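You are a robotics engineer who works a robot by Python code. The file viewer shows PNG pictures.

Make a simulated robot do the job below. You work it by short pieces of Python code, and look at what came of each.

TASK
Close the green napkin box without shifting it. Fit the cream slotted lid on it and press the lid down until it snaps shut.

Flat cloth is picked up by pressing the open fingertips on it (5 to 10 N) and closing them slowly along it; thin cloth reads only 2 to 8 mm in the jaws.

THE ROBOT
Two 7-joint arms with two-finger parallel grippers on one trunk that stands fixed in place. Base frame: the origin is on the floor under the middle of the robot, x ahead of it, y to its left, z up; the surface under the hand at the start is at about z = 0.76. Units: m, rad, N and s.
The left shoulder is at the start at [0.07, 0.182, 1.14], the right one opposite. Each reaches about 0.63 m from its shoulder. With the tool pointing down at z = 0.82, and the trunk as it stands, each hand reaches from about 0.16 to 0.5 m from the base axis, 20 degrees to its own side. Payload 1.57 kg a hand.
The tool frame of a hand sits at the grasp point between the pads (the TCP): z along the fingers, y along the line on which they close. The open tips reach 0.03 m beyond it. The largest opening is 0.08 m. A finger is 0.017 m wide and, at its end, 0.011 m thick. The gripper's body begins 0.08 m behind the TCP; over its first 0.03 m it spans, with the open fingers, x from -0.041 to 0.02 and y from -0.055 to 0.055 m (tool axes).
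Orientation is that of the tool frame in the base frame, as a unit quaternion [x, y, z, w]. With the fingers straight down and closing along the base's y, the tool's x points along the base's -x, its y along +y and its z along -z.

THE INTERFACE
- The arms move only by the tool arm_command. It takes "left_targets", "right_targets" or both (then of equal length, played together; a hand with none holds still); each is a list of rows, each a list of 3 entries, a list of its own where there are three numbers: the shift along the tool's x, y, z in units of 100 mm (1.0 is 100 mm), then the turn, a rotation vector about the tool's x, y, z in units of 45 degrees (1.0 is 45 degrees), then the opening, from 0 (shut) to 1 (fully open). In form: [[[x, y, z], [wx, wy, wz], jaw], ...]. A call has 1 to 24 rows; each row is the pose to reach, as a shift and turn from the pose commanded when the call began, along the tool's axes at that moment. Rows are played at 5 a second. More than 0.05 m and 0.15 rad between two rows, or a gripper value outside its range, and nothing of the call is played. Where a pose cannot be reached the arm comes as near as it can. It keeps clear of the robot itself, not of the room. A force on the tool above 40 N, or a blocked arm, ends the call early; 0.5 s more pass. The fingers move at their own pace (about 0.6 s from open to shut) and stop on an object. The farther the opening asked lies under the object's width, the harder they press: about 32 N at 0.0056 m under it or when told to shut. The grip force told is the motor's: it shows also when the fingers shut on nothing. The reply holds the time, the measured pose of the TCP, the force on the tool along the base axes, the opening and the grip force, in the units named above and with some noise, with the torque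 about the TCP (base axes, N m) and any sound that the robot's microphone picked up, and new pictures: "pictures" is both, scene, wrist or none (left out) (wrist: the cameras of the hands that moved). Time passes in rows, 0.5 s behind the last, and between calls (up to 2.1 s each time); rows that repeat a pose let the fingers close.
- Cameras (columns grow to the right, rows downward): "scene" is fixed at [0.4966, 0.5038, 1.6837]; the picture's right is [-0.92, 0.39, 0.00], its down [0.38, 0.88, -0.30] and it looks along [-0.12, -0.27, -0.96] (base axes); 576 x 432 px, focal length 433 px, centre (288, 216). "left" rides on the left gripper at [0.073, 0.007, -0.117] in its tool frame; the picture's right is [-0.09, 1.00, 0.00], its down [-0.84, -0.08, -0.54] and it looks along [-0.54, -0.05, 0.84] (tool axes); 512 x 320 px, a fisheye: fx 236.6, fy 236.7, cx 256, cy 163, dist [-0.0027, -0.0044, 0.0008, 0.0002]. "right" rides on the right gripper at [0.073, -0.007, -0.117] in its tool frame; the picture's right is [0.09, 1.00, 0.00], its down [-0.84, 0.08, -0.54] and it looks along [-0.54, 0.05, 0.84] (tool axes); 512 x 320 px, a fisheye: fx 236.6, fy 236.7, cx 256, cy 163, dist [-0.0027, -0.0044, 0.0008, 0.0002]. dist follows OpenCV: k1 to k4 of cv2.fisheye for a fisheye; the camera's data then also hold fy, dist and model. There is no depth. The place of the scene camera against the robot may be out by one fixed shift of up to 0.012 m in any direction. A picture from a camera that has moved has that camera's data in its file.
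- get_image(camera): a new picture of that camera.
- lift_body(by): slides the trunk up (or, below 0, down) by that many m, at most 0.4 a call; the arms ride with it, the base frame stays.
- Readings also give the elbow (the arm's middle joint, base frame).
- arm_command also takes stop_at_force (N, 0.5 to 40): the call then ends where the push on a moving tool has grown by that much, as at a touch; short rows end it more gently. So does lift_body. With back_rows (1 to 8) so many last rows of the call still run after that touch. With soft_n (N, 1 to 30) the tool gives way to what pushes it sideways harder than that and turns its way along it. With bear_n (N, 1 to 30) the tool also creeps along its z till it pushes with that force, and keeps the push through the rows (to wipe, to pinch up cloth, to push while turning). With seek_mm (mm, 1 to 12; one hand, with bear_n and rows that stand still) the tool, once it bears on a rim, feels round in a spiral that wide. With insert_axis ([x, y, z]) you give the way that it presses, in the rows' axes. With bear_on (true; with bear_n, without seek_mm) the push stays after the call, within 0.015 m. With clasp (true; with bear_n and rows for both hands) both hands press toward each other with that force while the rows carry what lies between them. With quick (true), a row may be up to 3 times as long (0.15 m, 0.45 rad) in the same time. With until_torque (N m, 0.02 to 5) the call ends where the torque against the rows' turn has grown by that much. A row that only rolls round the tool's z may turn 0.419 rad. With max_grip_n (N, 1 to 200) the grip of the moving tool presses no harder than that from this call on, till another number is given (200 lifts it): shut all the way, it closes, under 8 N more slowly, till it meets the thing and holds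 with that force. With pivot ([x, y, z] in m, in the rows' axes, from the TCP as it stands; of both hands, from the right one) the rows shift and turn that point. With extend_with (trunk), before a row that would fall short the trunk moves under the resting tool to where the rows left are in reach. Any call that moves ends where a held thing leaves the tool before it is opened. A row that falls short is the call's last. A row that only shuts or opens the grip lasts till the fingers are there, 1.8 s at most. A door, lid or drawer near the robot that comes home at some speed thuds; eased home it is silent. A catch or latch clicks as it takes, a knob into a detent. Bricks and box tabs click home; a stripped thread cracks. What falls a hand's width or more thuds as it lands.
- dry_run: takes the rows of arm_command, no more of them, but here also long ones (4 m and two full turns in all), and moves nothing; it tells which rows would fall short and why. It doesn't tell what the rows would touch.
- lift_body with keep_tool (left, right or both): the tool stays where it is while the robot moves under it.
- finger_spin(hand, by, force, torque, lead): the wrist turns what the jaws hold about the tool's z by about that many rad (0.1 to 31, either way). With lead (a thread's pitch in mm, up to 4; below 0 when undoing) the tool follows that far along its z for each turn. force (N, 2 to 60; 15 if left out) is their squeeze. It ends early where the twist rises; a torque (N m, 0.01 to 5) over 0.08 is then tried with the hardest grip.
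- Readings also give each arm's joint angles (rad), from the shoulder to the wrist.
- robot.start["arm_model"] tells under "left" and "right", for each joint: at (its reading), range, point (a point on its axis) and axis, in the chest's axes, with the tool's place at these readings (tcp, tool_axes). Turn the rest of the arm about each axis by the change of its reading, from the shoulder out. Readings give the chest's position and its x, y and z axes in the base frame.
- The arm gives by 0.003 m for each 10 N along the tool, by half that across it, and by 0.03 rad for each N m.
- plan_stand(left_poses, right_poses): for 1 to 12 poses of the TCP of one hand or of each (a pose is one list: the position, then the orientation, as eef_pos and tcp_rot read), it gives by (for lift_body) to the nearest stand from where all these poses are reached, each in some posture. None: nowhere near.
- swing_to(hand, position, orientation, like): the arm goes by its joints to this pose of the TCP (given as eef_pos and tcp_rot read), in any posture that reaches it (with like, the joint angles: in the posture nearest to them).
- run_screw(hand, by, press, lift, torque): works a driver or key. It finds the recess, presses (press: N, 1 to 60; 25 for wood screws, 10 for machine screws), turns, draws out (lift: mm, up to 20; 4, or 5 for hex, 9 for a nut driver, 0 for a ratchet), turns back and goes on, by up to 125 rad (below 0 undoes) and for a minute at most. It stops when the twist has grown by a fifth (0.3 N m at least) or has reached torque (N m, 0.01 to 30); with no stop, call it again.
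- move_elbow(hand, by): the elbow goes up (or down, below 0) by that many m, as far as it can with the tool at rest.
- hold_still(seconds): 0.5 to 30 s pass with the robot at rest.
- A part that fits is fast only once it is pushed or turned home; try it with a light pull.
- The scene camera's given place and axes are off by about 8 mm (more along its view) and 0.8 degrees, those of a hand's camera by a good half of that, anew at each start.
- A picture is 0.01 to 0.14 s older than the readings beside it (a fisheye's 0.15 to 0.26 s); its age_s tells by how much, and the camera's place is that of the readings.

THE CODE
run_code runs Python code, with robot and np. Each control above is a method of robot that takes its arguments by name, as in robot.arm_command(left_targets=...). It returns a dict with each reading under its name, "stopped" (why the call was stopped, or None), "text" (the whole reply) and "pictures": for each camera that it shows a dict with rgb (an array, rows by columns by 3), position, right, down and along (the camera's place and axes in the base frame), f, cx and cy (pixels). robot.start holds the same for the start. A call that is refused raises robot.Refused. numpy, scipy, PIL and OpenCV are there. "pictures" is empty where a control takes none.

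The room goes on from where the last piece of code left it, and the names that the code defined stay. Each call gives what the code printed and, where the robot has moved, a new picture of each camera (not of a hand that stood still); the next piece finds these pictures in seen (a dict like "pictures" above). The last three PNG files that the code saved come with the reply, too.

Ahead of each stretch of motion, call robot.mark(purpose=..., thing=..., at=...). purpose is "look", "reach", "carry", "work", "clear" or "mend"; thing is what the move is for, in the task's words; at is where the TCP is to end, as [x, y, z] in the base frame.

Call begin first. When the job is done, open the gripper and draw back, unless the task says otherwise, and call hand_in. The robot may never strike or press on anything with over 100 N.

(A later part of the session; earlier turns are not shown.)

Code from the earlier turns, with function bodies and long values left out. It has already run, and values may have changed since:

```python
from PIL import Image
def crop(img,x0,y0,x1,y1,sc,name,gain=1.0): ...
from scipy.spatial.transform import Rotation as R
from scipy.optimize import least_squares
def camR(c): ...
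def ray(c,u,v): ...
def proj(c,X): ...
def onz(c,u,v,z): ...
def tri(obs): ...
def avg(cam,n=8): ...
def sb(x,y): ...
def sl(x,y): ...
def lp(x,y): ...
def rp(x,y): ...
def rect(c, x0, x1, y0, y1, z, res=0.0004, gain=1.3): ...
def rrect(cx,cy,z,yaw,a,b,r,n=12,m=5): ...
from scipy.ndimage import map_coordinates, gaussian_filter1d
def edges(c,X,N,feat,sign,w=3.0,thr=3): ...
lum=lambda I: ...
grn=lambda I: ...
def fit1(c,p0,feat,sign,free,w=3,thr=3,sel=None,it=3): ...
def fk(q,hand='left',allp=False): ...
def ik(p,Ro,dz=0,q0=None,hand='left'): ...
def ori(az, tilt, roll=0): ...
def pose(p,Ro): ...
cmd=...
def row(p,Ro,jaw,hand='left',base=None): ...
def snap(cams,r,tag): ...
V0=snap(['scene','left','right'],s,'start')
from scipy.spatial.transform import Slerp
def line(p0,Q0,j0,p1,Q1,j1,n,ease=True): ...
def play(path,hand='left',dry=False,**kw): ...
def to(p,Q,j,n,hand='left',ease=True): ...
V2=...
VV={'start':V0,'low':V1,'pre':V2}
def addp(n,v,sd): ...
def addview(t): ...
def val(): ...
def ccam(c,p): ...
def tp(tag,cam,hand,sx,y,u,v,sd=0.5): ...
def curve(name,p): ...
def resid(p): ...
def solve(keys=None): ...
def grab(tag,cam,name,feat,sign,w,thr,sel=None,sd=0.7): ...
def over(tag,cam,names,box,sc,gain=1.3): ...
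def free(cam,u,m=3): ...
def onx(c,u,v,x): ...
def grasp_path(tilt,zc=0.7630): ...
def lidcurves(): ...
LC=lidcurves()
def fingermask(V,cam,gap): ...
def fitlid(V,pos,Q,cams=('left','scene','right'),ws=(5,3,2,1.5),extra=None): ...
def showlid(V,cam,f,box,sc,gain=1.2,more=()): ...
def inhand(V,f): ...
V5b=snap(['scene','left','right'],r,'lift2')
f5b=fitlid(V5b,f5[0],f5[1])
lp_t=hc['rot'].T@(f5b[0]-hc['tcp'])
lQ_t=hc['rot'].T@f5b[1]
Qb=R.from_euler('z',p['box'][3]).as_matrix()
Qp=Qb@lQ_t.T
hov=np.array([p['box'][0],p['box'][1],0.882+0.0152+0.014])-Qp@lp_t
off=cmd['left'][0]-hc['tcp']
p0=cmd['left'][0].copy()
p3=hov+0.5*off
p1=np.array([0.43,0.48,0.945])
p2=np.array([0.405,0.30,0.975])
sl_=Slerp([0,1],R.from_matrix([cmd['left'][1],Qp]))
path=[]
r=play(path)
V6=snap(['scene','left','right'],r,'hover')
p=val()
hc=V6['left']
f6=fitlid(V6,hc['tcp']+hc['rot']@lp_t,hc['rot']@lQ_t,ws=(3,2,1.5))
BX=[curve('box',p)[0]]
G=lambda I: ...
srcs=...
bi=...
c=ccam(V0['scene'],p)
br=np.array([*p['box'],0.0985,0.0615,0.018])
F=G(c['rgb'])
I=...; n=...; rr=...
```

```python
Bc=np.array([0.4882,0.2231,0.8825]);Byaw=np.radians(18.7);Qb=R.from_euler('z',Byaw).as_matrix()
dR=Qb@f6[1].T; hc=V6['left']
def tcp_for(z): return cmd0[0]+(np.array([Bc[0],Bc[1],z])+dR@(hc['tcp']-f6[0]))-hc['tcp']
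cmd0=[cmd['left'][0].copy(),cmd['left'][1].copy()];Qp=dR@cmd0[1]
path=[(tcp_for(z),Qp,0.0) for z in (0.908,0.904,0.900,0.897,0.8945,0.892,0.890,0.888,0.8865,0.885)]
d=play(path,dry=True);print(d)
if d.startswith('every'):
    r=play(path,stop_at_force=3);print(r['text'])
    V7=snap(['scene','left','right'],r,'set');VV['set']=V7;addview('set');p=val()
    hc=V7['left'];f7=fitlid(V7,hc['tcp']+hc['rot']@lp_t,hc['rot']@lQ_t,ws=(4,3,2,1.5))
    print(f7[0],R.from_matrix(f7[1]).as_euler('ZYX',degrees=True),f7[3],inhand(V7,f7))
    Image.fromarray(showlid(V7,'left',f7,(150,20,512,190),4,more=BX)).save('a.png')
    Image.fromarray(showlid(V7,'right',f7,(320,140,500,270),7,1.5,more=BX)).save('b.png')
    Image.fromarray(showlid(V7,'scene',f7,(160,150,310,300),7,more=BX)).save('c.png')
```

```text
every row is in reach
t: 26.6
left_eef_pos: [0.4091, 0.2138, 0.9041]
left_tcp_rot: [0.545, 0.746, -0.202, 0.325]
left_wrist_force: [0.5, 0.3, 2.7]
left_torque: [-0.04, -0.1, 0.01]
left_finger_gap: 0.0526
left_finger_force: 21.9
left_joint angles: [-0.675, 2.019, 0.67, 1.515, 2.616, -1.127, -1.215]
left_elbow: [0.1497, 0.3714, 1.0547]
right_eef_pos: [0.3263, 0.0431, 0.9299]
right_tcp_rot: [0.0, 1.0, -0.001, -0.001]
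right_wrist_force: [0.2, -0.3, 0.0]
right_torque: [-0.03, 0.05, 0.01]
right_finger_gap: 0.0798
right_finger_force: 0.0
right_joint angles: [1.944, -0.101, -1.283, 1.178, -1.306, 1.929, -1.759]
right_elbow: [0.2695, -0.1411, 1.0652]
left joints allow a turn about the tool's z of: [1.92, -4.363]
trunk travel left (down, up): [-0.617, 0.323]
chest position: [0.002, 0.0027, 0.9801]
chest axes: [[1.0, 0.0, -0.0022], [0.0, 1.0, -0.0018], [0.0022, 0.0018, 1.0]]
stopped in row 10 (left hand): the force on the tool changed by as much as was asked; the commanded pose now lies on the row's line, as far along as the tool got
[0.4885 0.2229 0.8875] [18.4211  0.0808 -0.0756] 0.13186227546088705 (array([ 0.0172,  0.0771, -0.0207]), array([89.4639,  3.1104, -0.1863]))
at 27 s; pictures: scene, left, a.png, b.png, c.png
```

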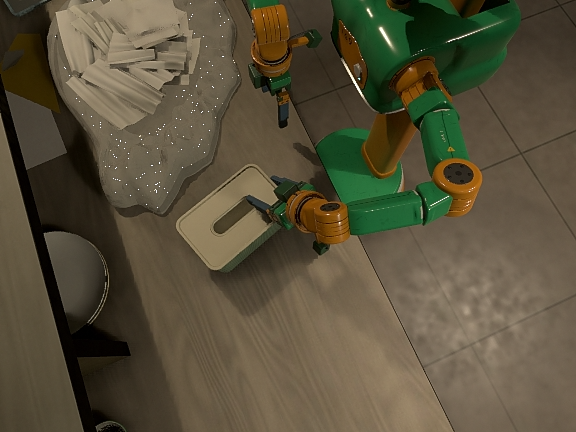

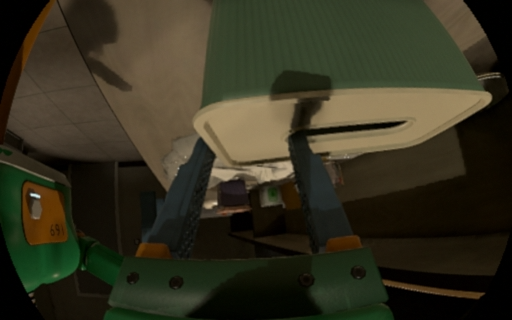

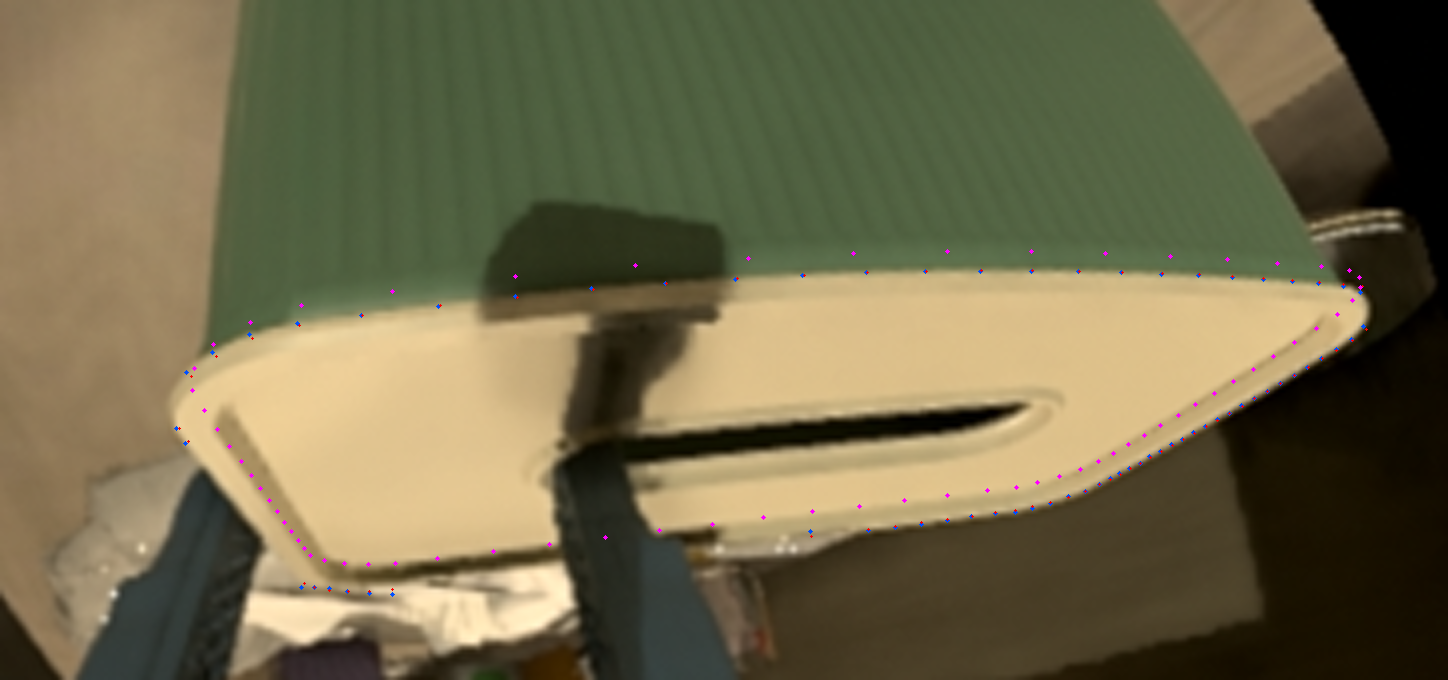

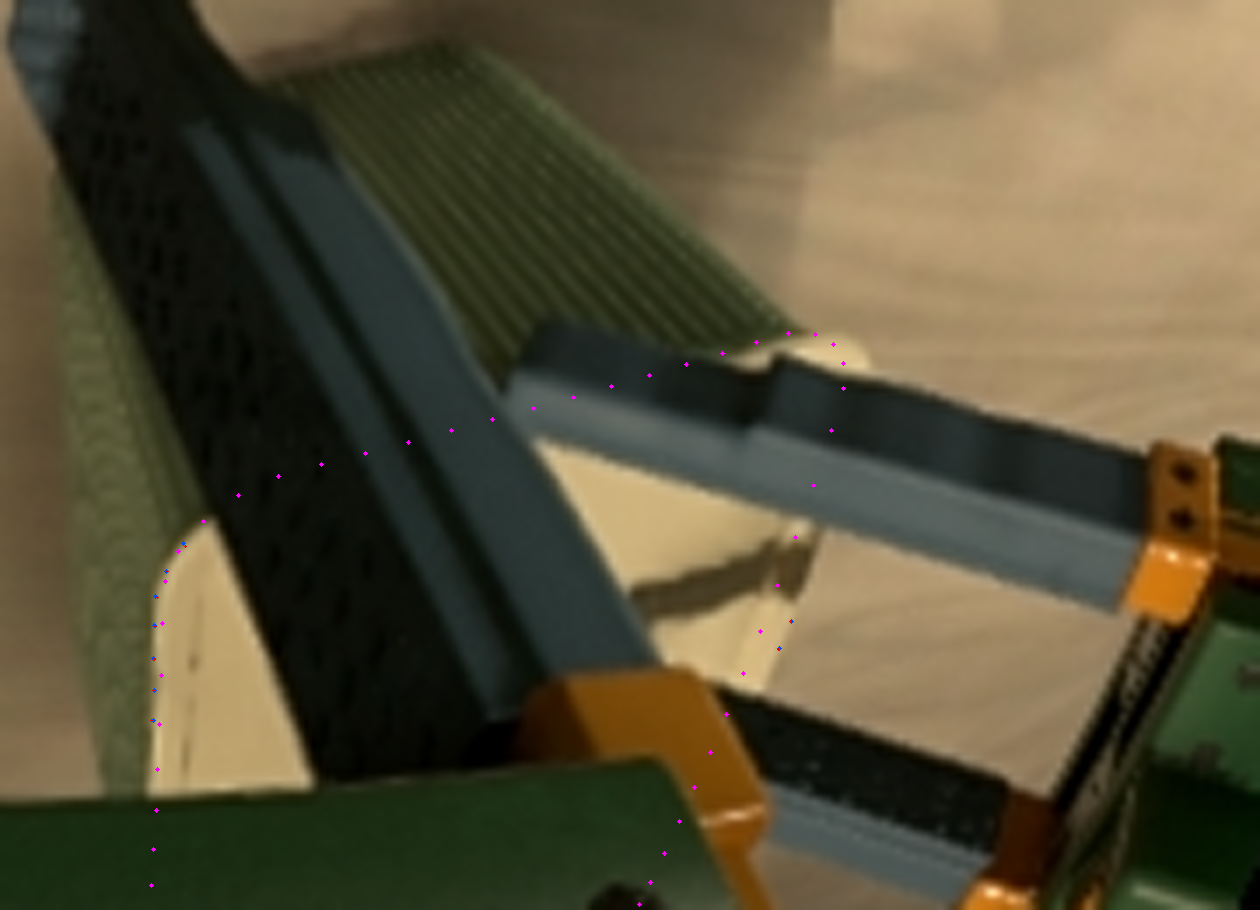

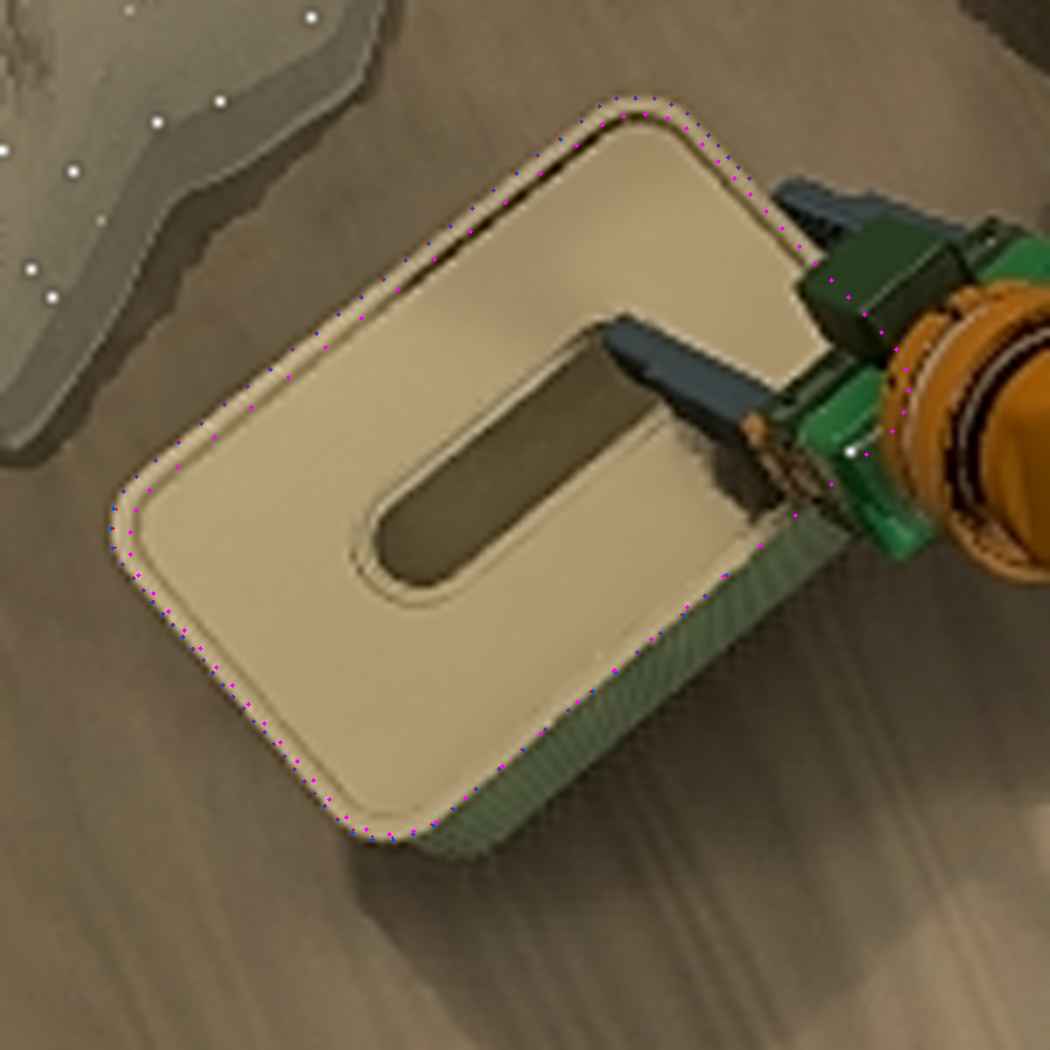

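```python
cmd['left'][1]=Qp.copy()
def press_path(az,tilt,jaw):
    Q=ori(az,tilt); corner=np.array([0.4884,0.2230,0.8845+0.008]); p3=corner-Q@np.array([0.008,0,0.0295])
    p0=cmd['left'][0].copy();Q0=cmd['left'][1]
    path=[(p0,Q0,0.82),(p0+[0,0,0.008],Q0,0.82),(p0+[0,0,0.02],Q0,0.82)]
    a=p0+[0,0,0.02];b=a+[0.01,0,0.03];c_=p3+[0,0,0.035];sl_=Slerp([0,1],R.from_matrix([Q0,Q]))
    n=int(np.ceil(R.from_matrix(Q0.T@Q).magnitude()/0.135))+1
    for i in range(1,n+1):
        t=i/n
        path.append(((1-t)**3*a+3*(1-t)**2*t*b+3*(1-t)*t*t*c_+t**3*p3,sl_(min(1,i/(n-1))).as_matrix(),0.82 if jaw==0.82 else min(jaw,0.82+0.05*i)))
    return path
for az,jaw in ((18.7,0.82),(0,0.82),(-20,1.0)):
    for tilt in (10,14,18,22,26):
        path=press_path(az,tilt,jaw)
        print(az,tilt,len(path),path[-1][0],play(path+[(path[-1][0]+[0,0,-0.022],path[-1][1],jaw)],dry=True))
```

```text
18.7 10 17 [0.491  0.2239 0.9229] left hand would fall short: row 15, 16, 17, 18 (row 15: joint 2 at its end (1 is at the shoulder); short by 0.008 m and 0.14 rad; another posture of the arm reaches the last pose; with extend_with the robot looks for a place from which the rows are in reach)
18.7 14 17 [0.489  0.2232 0.9231] left hand would fall short: row 16, 17, 18 (row 16: joint 1, 2 at its end (1 is at the shoulder); short by 0.008 m and 0.157 rad; another posture of the arm reaches the last pose; with extend_with the robot looks for a place from which the rows are in reach)
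18.7 18 17 [0.487  0.2225 0.923 ] left hand would fall short: row 16, 17 (row 16: joint 1, 2 at its end (1 is at the shoulder); short by 0.003 m and 0.052 rad; another posture of the arm reaches the last pose; with extend_with the robot looks for a place from which the rows are in reach)
18.7 22 16 [0.485  0.2218 0.9228] every row is in reach
18.7 26 16 [0.483  0.2212 0.9225] every row is in reach
0 10 15 [0.4912 0.223  0.9229] left hand would fall short: row 13, 14, 15, 16 (row 13: joint 1, 2 at its end (1 is at the shoulder); short by 0.006 m and 0.105 rad; another posture of the arm reaches the last pose; with extend_with the robot looks for a place from which the rows are in reach)
0 14 14 [0.489  0.223  0.9231] left hand would fall short: row 13, 14 (row 13: joint 1, 2 at its end (1 is at the shoulder); short by 0.005 m and 0.07 rad; another posture of the arm reaches the last pose; with extend_with the robot looks for a place from which the rows are in reach)
0 18 14 [0.4869 0.223  0.923 ] every row is in reach
0 22 14 [0.4848 0.223  0.9228] every row is in reach
0 26 14 [0.4827 0.223  0.9225] every row is in reach
-20 10 12 [0.491  0.2221 0.9229] left hand would fall short: row 10, 11, 12, 13 (row 10: joint 1, 2 at its end (1 is at the shoulder); short by 0.005 m and 0.052 rad; another posture of the arm reaches the last pose; with extend_with the robot looks for a place from which the rows are in reach)
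-20 14 12 [0.489  0.2228 0.9231] left hand would fall short: row 11, 12 (row 11: joint 1, 2 at its end (1 is at the shoulder); short by 0.006 m and 0.052 rad; another posture of the arm reaches the last pose; with extend_with the robot looks for a place from which the rows are in reach)
-20 18 12 [0.487  0.2235 0.923 ] every row is in reach
-20 22 12 [0.485  0.2242 0.9228] every row is in reach
-20 26 12 [0.483  0.225  0.9225] every row is in reach
at 27 s; pictures: scene
```

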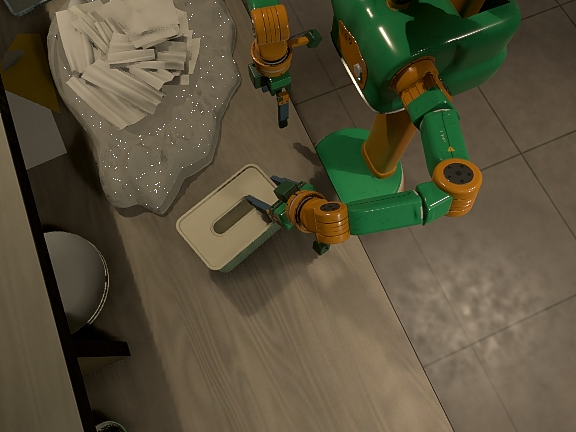

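```python
path=[(a,b,0.88) for a,b,_ in press_path(-15,20,0.82)]
d=play(path+[(path[-1][0]+[0.003,0,-0.022],path[-1][1],0.88)],dry=True);print(d)
if d.startswith('every'):
    robot.mark(purpose='reach',thing='cream slotted lid',at=[float(x) for x in path[-1][0]])
    r=play(path);print(r['text'],path[-1][0])
    V8=snap(['scene','left','right'],r,'over');VV['over']=V8;addview('over');p=val()
    nofoot=lambda k,n,e:n!='foot'
    f8=fitlid(V8,f7[0],f7[1],ws=(4,3,2,1.5),extra=nofoot)
    print(f8[0],R.from_matrix(f8[1]).as_euler('ZYX',degrees=True),f8[3])
    Image.fromarray(showlid(V8,'left',f8,(80,0,440,260),3.5,more=BX)).save('a.png')
    Image.fromarray(showlid(V8,'right',f8,(320,140,500,270),7,1.5,more=BX)).save('b.png')
    Image.fromarray(showlid(V8,'scene',f8,(160,150,310,300),7,more=BX)).save('c.png')
```

```text
every row is in reach
t: 29.7
left_eef_pos: [0.4876, 0.2228, 0.9214]
left_tcp_rot: [0.127, 0.977, -0.023, 0.171]
left_wrist_force: [-0.7, -0.5, -0.1]
left_torque: [-0.01, 0.01, -0.01]
left_finger_gap: 0.0705
left_finger_force: 0.0
left_joint angles: [-0.826, 2.548, 0.843, 1.148, 2.182, -1.265, 0.089]
left_elbow: [0.2227, 0.2903, 1.0954]
right_eef_pos: [0.3264, 0.0434, 0.93]
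right_tcp_rot: [0.0, 1.0, -0.001, -0.001]
right_wrist_force: [-0.1, 0.2, 0.0]
right_torque: [-0.03, 0.0, 0.01]
right_finger_gap: 0.0798
right_finger_force: 0.0
right_joint angles: [1.944, -0.101, -1.283, 1.182, -1.304, 1.927, -1.754]
right_elbow: [0.2674, -0.1378, 1.0628]
left joints allow a turn about the tool's z of: [3.142, -2.793]
trunk travel left (down, up): [-0.617, 0.323]
chest position: [0.0025, 0.0009, 0.9801]
chest axes: [[1.0, 0.0, -0.003], [0.0, 1.0, -0.0017], [0.003, 0.0017, 1.0]]
heard: snap [0.4859 0.2237 0.923 ]
[0.4892 0.2235 0.8874] [18.3028 -0.2152  0.1363] 0.12049490993346224
at 30 s; pictures: scene, left, a.png, b.png, c.png
```

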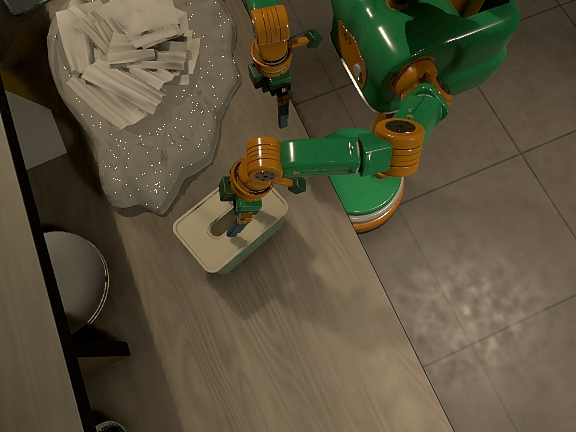

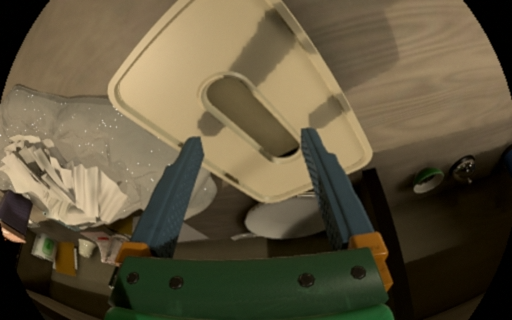

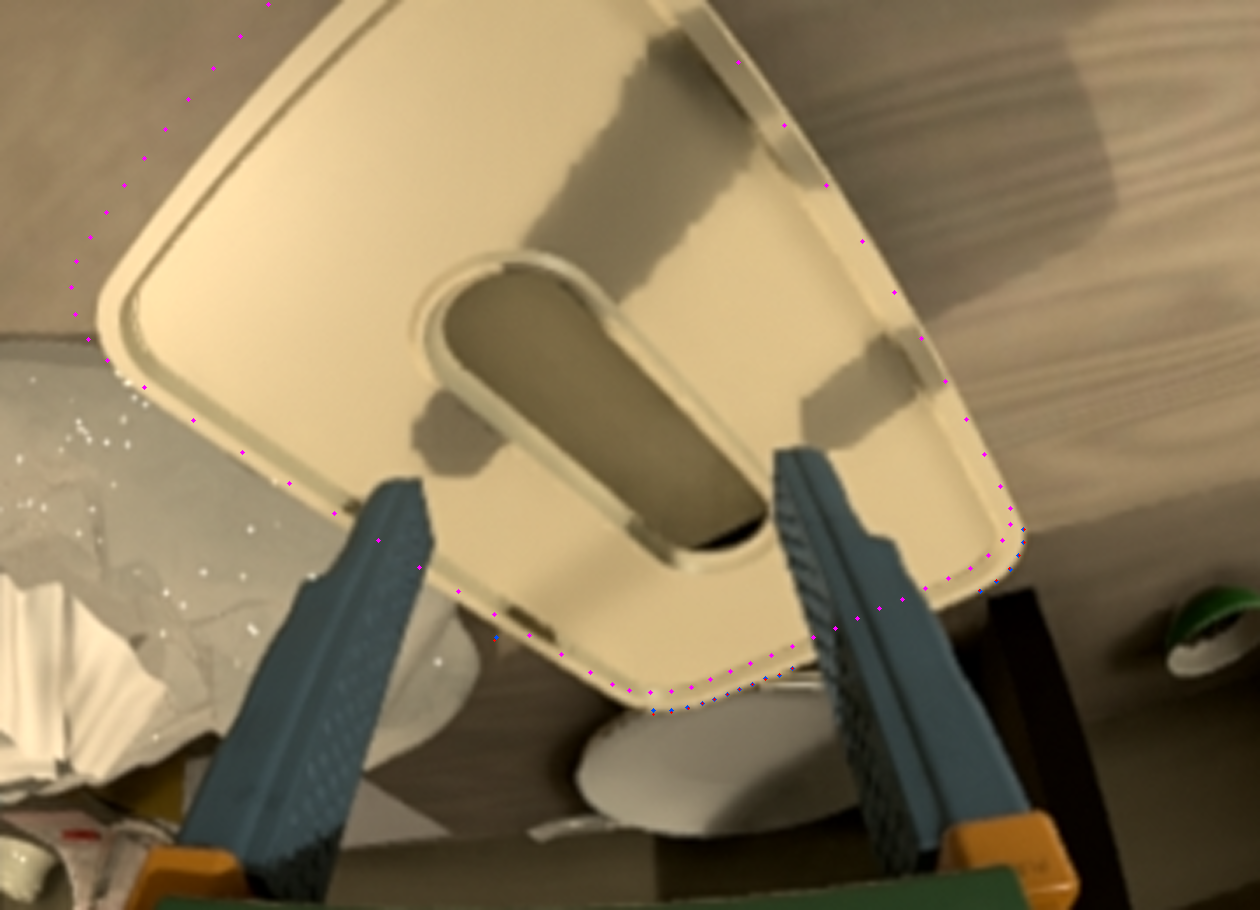

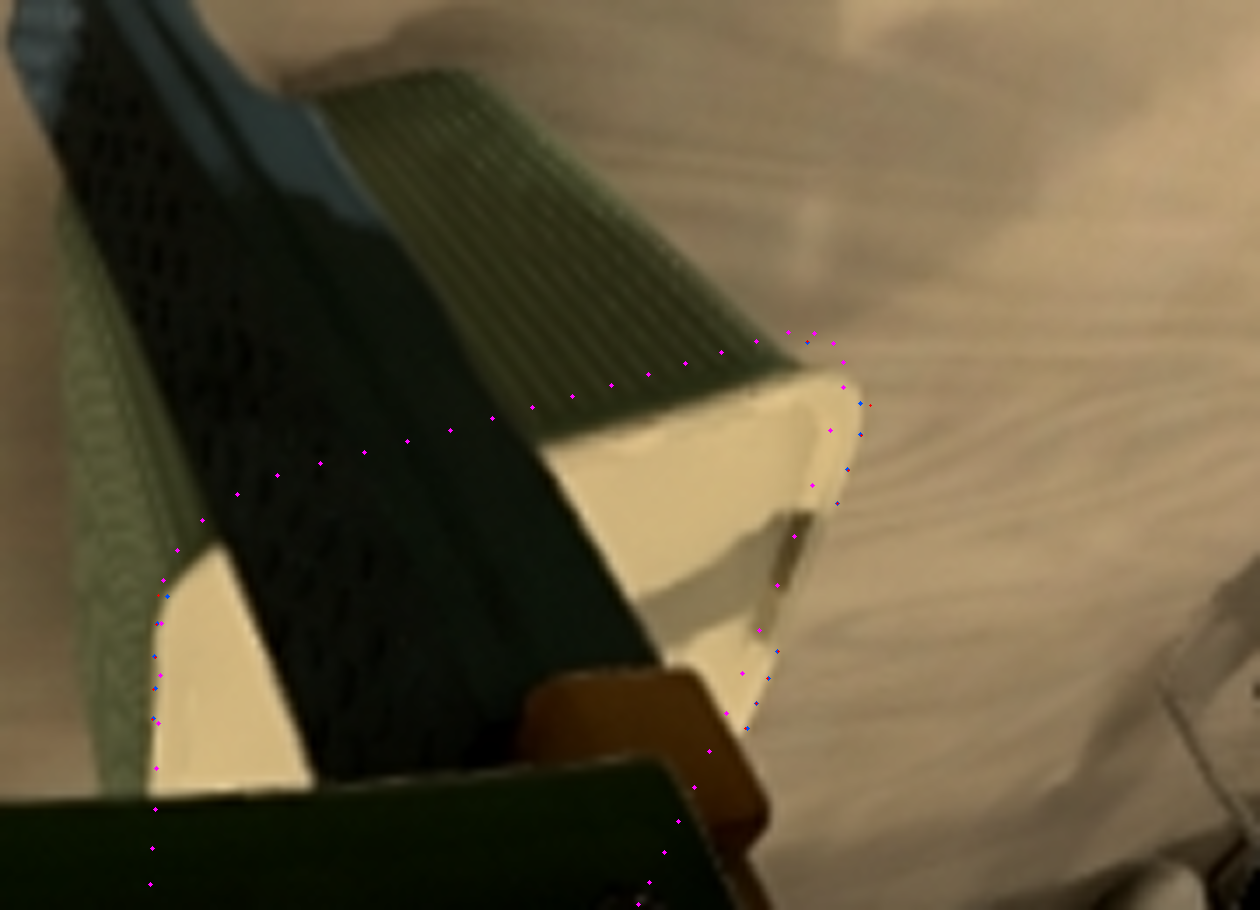

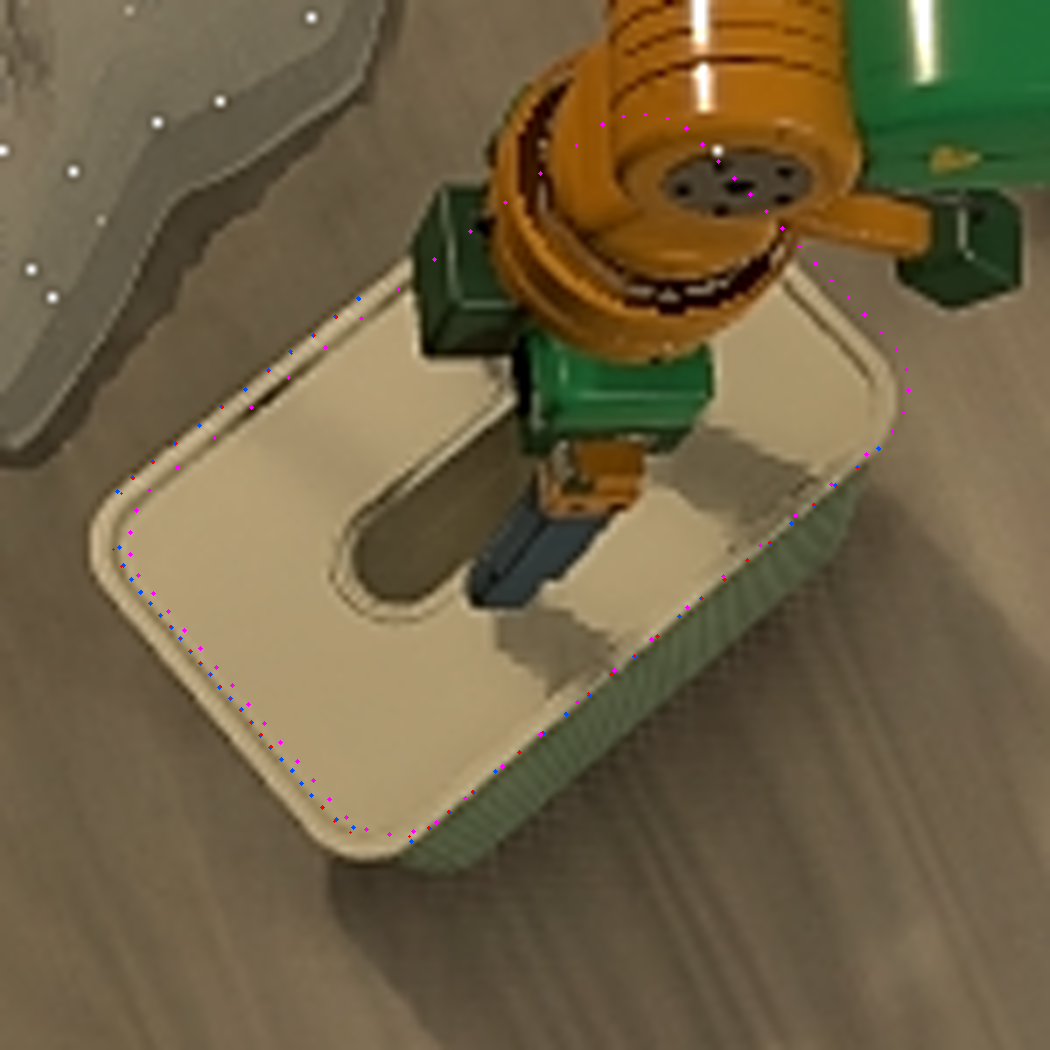

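```python
ub=Qb[:,0]
f8=fitlid(V8,f7[0]+0.0075*ub,f7[1],ws=(4,3,2,1.5),extra=nofoot)
print(f8[0],R.from_matrix(f8[1]).as_euler('ZYX',degrees=True),f8[3],Qb.T@(f8[0]-f7[0]))
for cams in (('scene','right'),('left',)):
  for V,f in((V7,f7),(V8,f8)):
    g_=fitlid(V,f[0],f[1],cams=cams,ws=(2,1.5),extra=nofoot);print(cams,g_[0],R.from_matrix(g_[1]).as_euler('ZYX',degrees=True))
# foot of the box
def fitfoot(V,x0,free):
    x=np.array(x0,float);S_=[(ccam(V['scene'],p),lambda u,n:n@Qb[:,1]>0.35),(ccam(V['right'],p),lambda u,n:368<u[0]<388 and u[1]<156 and n@ub<-0.5)]
    for w in (3,2,1.5):
        X,N=rrect(*x,n=20,m=8);obs=[]
        for c,sel in S_:
            E=[e for e in edges(c,X,N,grn,-1,w,0.8) if sel(e[1],N[e[0]])]
            if E:obs.append((c,[e[0] for e in E],np.array([e[1] for e in E]),np.array([e[2] for e in E])))
        def rs(y):
            b=x.copy();b[free]=y;return np.concatenate([((proj(c,rrect(*b,n=20,m=8)[0][I])-U)*Nn).sum(1) for c,I,U,Nn in obs])
        rr=least_squares(rs,x[free],loss='cauchy',f_scale=.5,x_scale=.001);x[free]=rr.x
    return x,[len(o[1]) for o in obs],np.median(abs(rr.fun))
ft0=fitfoot(V2,[Bc[0],Bc[1],0.762,Byaw,0.09,0.053,0.016],[4,5,6]);print(ft0)
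for V,d_ in((V2,0),(V6,0),(V7,0),(V8,0.007)):
    x=ft0[0].copy();x[:2]+=d_*ub[:2];print(fitfoot(V,x,[0,1,3]))
Image.fromarray(showlid(V8,'left',f8,(80,0,440,260),3.5)).save('a.png')
Image.fromarray(np.hstack([showlid(V,'right',f,(330,135,455,260),6,1.5) for V,f in((V7,f7),(V8,f8))])).save('b.png')
```

```text
[0.496  0.2259 0.8849] [17.9729  0.0643  2.1009] 0.260276599820616 [ 0.008   0.0004 -0.0025]
('scene', 'right') [0.4885 0.2232 0.8879] [18.6693 -0.5258 -0.2704]
('scene', 'right') [0.4957 0.2258 0.8881] [18.5649 -0.6942 -0.1068]
('left',) [0.4877 0.2219 0.8873] [18.3008 -0.0437 -0.2403]
('left',) [0.4979 0.2254 0.8818] [18.5129 -0.3983  0.3211]
(array([0.4882, 0.2231, 0.762 , 0.3264, 0.0862, 0.0537, 0.0142]), [32, 10], np.float64(0.17492931228293299))
(array([0.4882, 0.2231, 0.762 , 0.3257, 0.0862, 0.0537, 0.0142]), [32, 10], np.float64(0.18464977447486625))
(array([0.488 , 0.2232, 0.762 , 0.3287, 0.0862, 0.0537, 0.0142]), [30, 10], np.float64(0.18787628780742538))
(array([0.488 , 0.2225, 0.762 , 0.3289, 0.0862, 0.0537, 0.0142]), [28, 10], np.float64(0.10081321704633285))
(array([0.4947, 0.2247, 0.762 , 0.3268, 0.0862, 0.0537, 0.0142]), [32, 10], np.float64(0.11337147783550047))
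at 30 s; pictures: a.png, b.png
```

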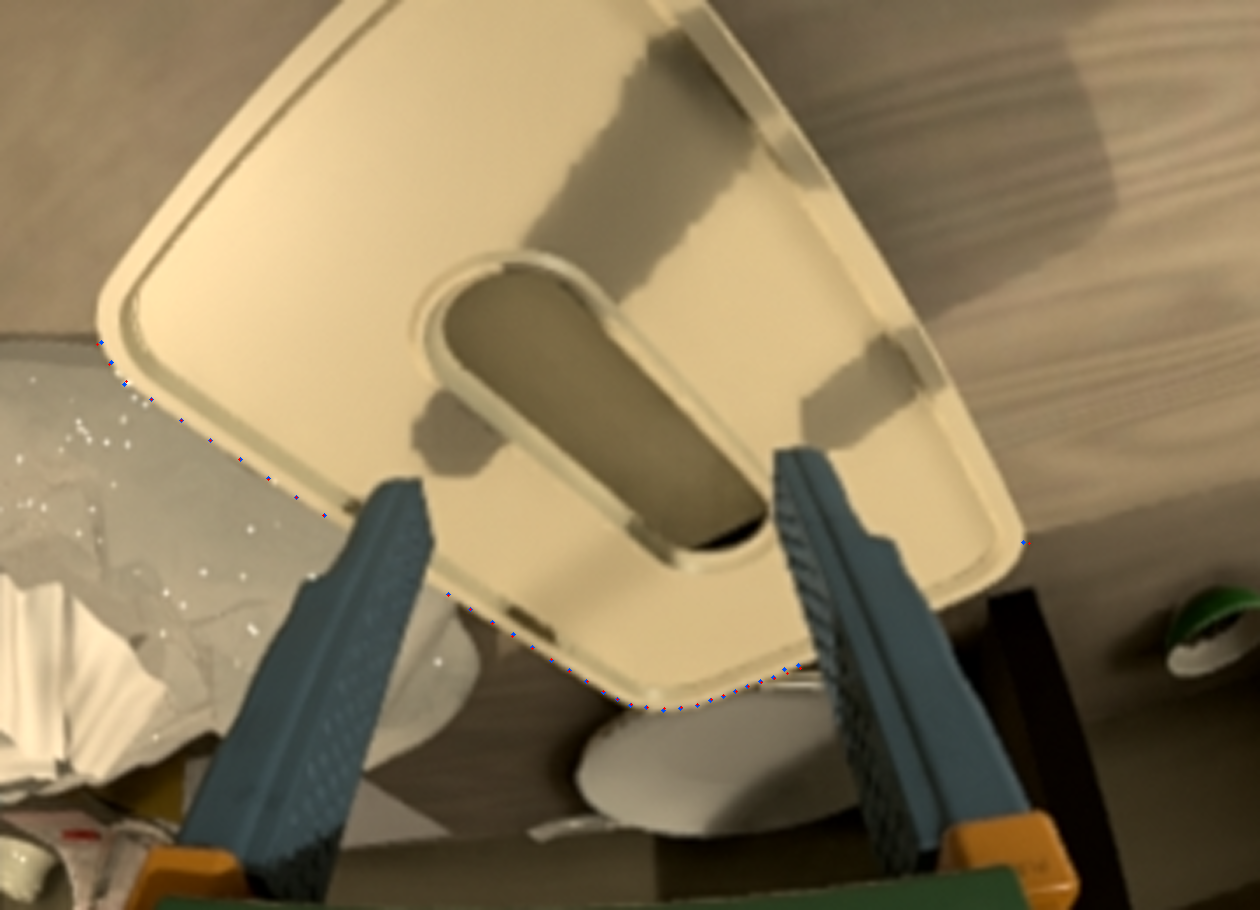

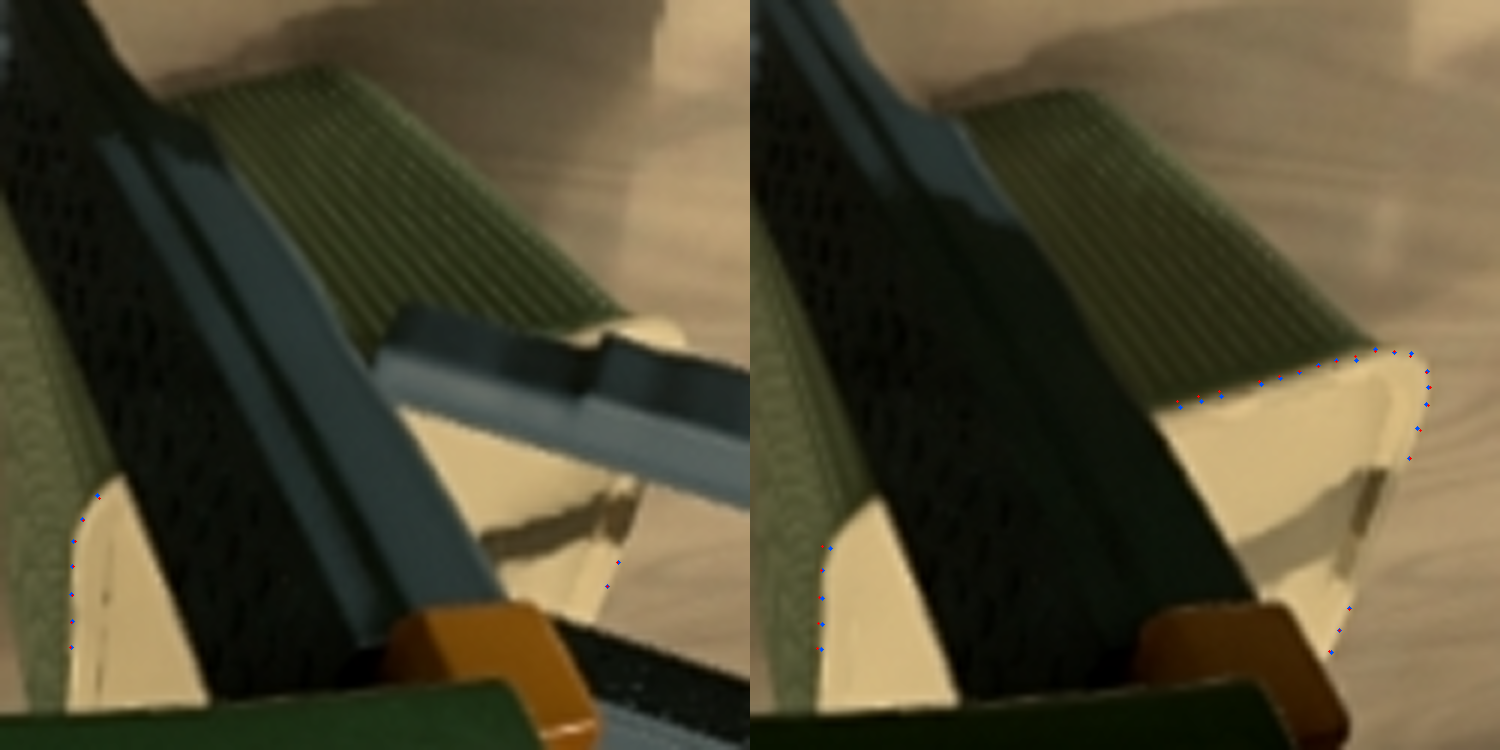

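```python
cmd['left'][0]=np.array(r['left_eef_pos'])
Qs=ori(-15,21); touch=np.array([0.4952,0.2255,0.884])-Qs@np.array([0.008,0,0.0295])
dirp=ori(-15,8)[:,2]
path=[(touch+[-0.002,-0.0015,0.0045],Qs,0.88),(touch+[0,0,0.002],Qs,0.88)]+[(touch+dirp*d_,Qs,0.88) for d_ in np.arange(0,0.0101,0.00125)]
d=play(path,dry=True);print(d,touch)
if d.startswith('every'):
    robot.mark(purpose='work',thing='cream slotted lid',at=[float(x) for x in touch])
    r=play(path,stop_at_force=26);print(r['text'])
    V9=snap(['scene','left','right'],r,'press');VV['press']=V9;addview('press');p=val()
    f9=fitlid(V9,np.array([0.4957,0.2258,0.887]),Qb,ws=(4,3,2,1.5),extra=nofoot)
    print(f9[0],R.from_matrix(f9[1]).as_euler('ZYX',degrees=True),f9[3])
    g_=fitlid(V9,f9[0],f9[1],cams=('scene','right'),ws=(2,1.5),extra=nofoot);print(g_[0],R.from_matrix(g_[1]).as_euler('ZYX',degrees=True))
    x=ft0[0].copy();x[:2]+=0.007*ub[:2];print(fitfoot(V9,x,[0,1,3]))
    Image.fromarray(showlid(V9,'left',f9,(80,0,440,260),3.5)).save('a.png')
    Image.fromarray(np.hstack([showlid(V,'right',f,(330,135,455,260),6,1.5) for V,f in((V8,f8),(V9,f9))])).save('b.png')
```

```text
every row is in reach [0.4922 0.2263 0.9144]
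t: 32.2
left_eef_pos: [0.4914, 0.2256, 0.9146]
left_tcp_rot: [0.126, 0.974, -0.025, 0.186]
left_wrist_force: [0.5, 1.4, 23.7]
left_torque: [0.03, -0.11, 0.02]
left_finger_gap: 0.0706
left_finger_force: 0.1
left_joint angles: [-0.855, 2.532, 0.84, 1.154, 2.166, -1.208, 0.077]
left_elbow: [0.2191, 0.293, 1.0941]
right_eef_pos: [0.324, 0.0405, 0.9303]
right_tcp_rot: [0.0, 1.0, -0.001, 0.0]
right_wrist_force: [0.1, 0.0, 0.0]
right_torque: [-0.03, -0.03, -0.02]
right_finger_gap: 0.0798
right_finger_force: 0.0
right_joint angles: [1.941, -0.105, -1.286, 1.171, -1.309, 1.925, -1.765]
right_elbow: [0.2672, -0.1388, 1.0626]
left joints allow a turn about the tool's z of: [3.142, -2.967]
trunk travel left (down, up): [-0.617, 0.323]
chest position: [-0.0014, 0.0013, 0.9802]
chest axes: [[1.0, 0.0001, 0.0019], [-0.0001, 1.0, 0.0], [-0.0019, 0.0, 1.0]]
[0.4971 0.2258 0.8861] [18.2731  0.1463  0.4414] 0.22629451284371963
[0.4961 0.225  0.887 ] [18.8011  0.7308 -0.096 ]
(array([0.4965, 0.2252, 0.762 , 0.3201, 0.0862, 0.0537, 0.0142]), [31, 10], np.float64(0.1157011782745499))
at 32 s; pictures: scene, left, a.png, b.png
```

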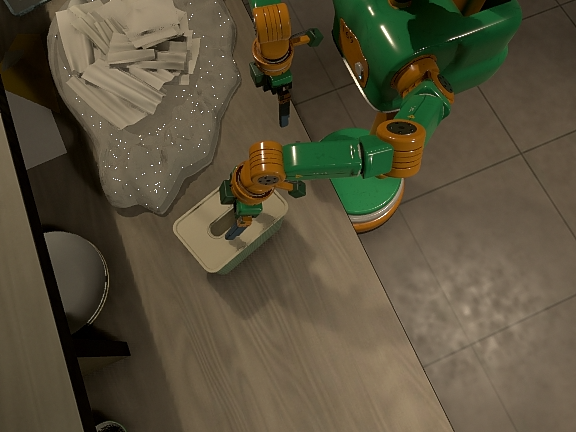

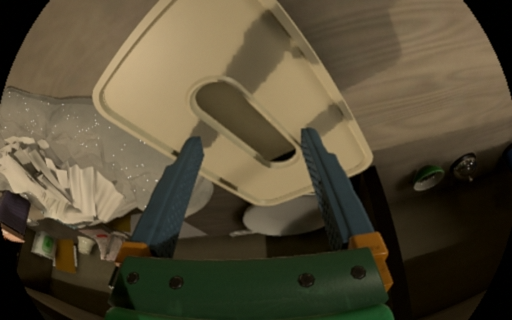

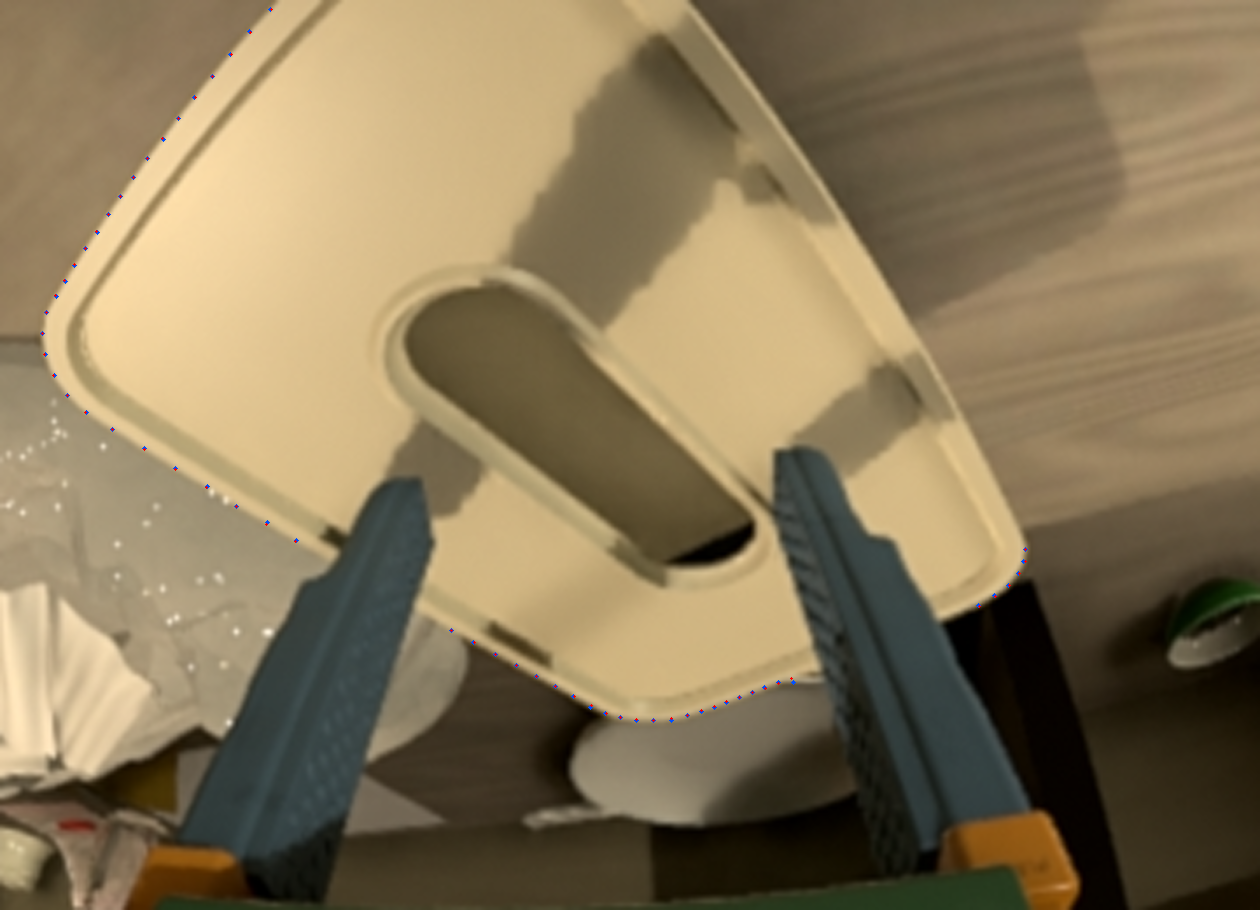

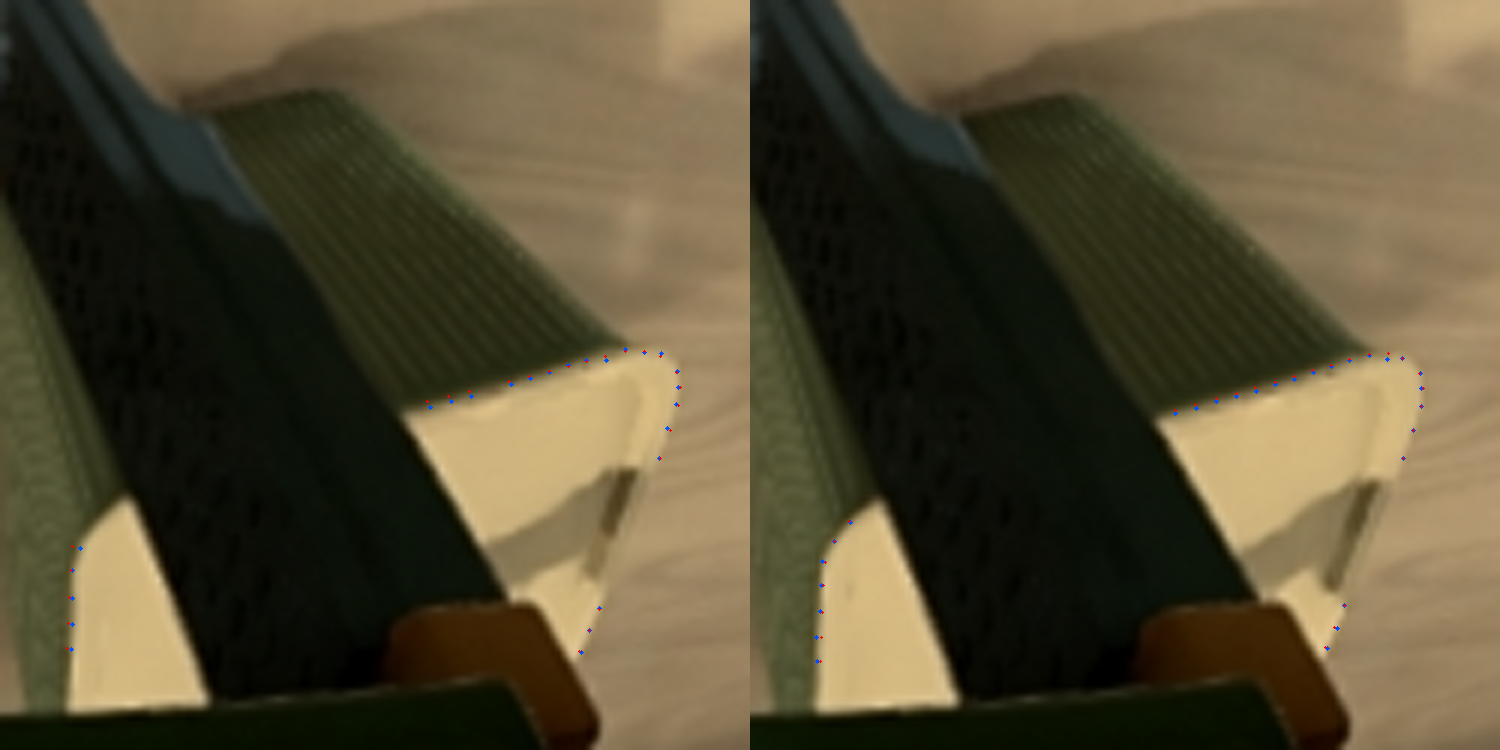

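```python
path=[(touch+dirp*d_,Qs,0.88) for d_ in (0.0115,0.0128,0.0135,0.011,0.007,0.004,0.002)]
r=play(path);print(r['text'])
V10=snap(['scene','left','right'],r,'ease');VV['ease']=V10;addview('ease');p=val()
def state(V,c0):
    f=fitlid(V,np.array(c0),Qb,ws=(4,3,2,1.5),extra=nofoot)
    print('lid',f[0],R.from_matrix(f[1]).as_euler('ZYX',degrees=True),f[3])
    g_=fitlid(V,f[0],f[1],cams=('scene','right'),ws=(2,1.5),extra=nofoot);print('lid s+r',g_[0],R.from_matrix(g_[1]).as_euler('ZYX',degrees=True))
    x=ft0[0].copy();x[:2]=f[0][:2];print('foot',fitfoot(V,x,[0,1,3]))
    return f
f10=state(V10,[0.4957,0.2258,0.887])
```

```text
t: 33.8
left_eef_pos: [0.4918, 0.2255, 0.915]
left_tcp_rot: [0.126, 0.975, -0.024, 0.179]
left_wrist_force: [-2.2, -1.3, 6.1]
left_torque: [0.05, -0.01, 0.01]
left_finger_gap: 0.0706
left_finger_force: 0.5
left_joint angles: [-0.852, 2.538, 0.841, 1.143, 2.171, -1.229, 0.073]
left_elbow: [0.2229, 0.2897, 1.0912]
right_eef_pos: [0.3269, 0.04, 0.9301]
right_tcp_rot: [0.001, 1.0, -0.001, 0.0]
right_wrist_force: [-0.5, -0.1, 0.4]
right_torque: [-0.02, -0.02, -0.02]
right_finger_gap: 0.0798
right_finger_force: 0.1
right_joint angles: [1.943, -0.106, -1.286, 1.169, -1.307, 1.929, -1.765]
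right_elbow: [0.2672, -0.1388, 1.0626]
left joints allow a turn about the tool's z of: [3.142, -2.967]
trunk travel left (down, up): [-0.617, 0.323]
chest position: [0.0013, 0.0005, 0.9812]
chest axes: [[1.0, -0.0003, -0.0009], [0.0003, 1.0, -0.0003], [0.0009, 0.0003, 1.0]]
lid [0.4973 0.2258 0.8867] [18.4562  0.2328 -0.8341] 0.23141592461718868
lid s+r [0.4956 0.2256 0.8879] [18.6334 -0.3033 -0.2907]
foot (array([0.4954, 0.2247, 0.762 , 0.3284, 0.0862, 0.0537, 0.0142]), [31, 10], np.float64(0.11343476003827407))
at 34 s; pictures: scene
```

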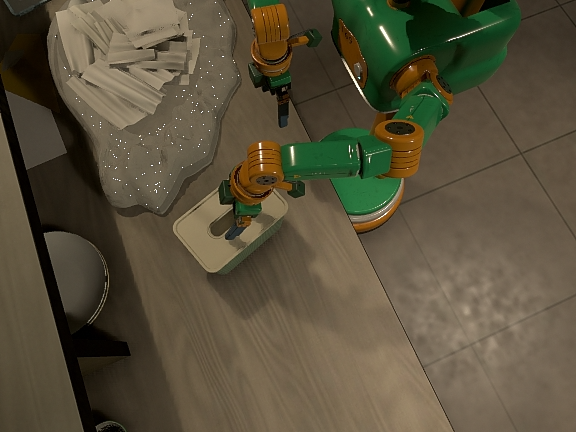

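```python
dv=np.array([-0.0072,-0.0020,0])
path=to(cmd['left'][0]+1.12*dv,Qs,0.88,6,ease=False)
d=play(path,dry=True);print(d)
if d.startswith('every'):
    robot.mark(purpose='mend',thing='green napkin box',at=[float(x) for x in np.array(r['left_eef_pos'])+dv])
    r=play(path,stop_at_force=14);print(r['text'])
    V11=snap(['scene','left','right'],r,'back');VV['back']=V11;addview('back');p=val()
    f11=state(V11,np.array([0.4957,0.2258,0.887])+V11['left']['tcp']-V10['left']['tcp'])
    Image.fromarray(np.hstack([showlid(V,'right',f,(330,135,455,260),6,1.5,more=BX) for V,f in((V7,f7),(V11,f11))])).save('b.png')
    Image.fromarray(np.hstack([showlid(V,'scene',f,(165,155,300,285),5,1.5,more=BX) for V,f in((V7,f7),(V11,f11))])).save('c.png')
```

```text
every row is in reach
t: 35.4
left_eef_pos: [0.4853, 0.2234, 0.9152]
left_tcp_rot: [0.127, 0.975, -0.024, 0.183]
left_wrist_force: [1.8, 0.9, 5.2]
left_torque: [0.1, -0.04, -0.02]
left_finger_gap: 0.0705
left_finger_force: 0.1
left_joint angles: [-0.806, 2.508, 0.827, 1.237, 2.152, -1.206, 0.126]
left_elbow: [0.2146, 0.2989, 1.0995]
right_eef_pos: [0.3268, 0.0428, 0.9301]
right_tcp_rot: [0.0, 1.0, -0.001, -0.001]
right_wrist_force: [-0.5, 0.7, -0.2]
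right_torque: [0.01, 0.0, -0.01]
right_finger_gap: 0.0798
right_finger_force: 0.1
right_joint angles: [1.943, -0.101, -1.283, 1.18, -1.306, 1.927, -1.758]
right_elbow: [0.2665, -0.1363, 1.0637]
left joints allow a turn about the tool's z of: [3.142, -2.793]
trunk travel left (down, up): [-0.617, 0.323]
chest position: [0.0017, 0.0012, 0.9805]
chest axes: [[1.0, 0.0001, -0.0025], [-0.0001, 1.0, -0.0014], [0.0025, 0.0014, 1.0]]
lid [0.4896 0.2236 0.8873] [18.3736 -0.1725  0.3198] 0.25666779741050794
lid s+r [0.4893 0.2232 0.8877] [18.6628  0.3169 -0.3463]
foot (array([0.4894, 0.2227, 0.762 , 0.3254, 0.0862, 0.0537, 0.0142]), [31, 10], np.float64(0.1867629001766482))
at 35 s; pictures: scene, left, b.png, c.png
```

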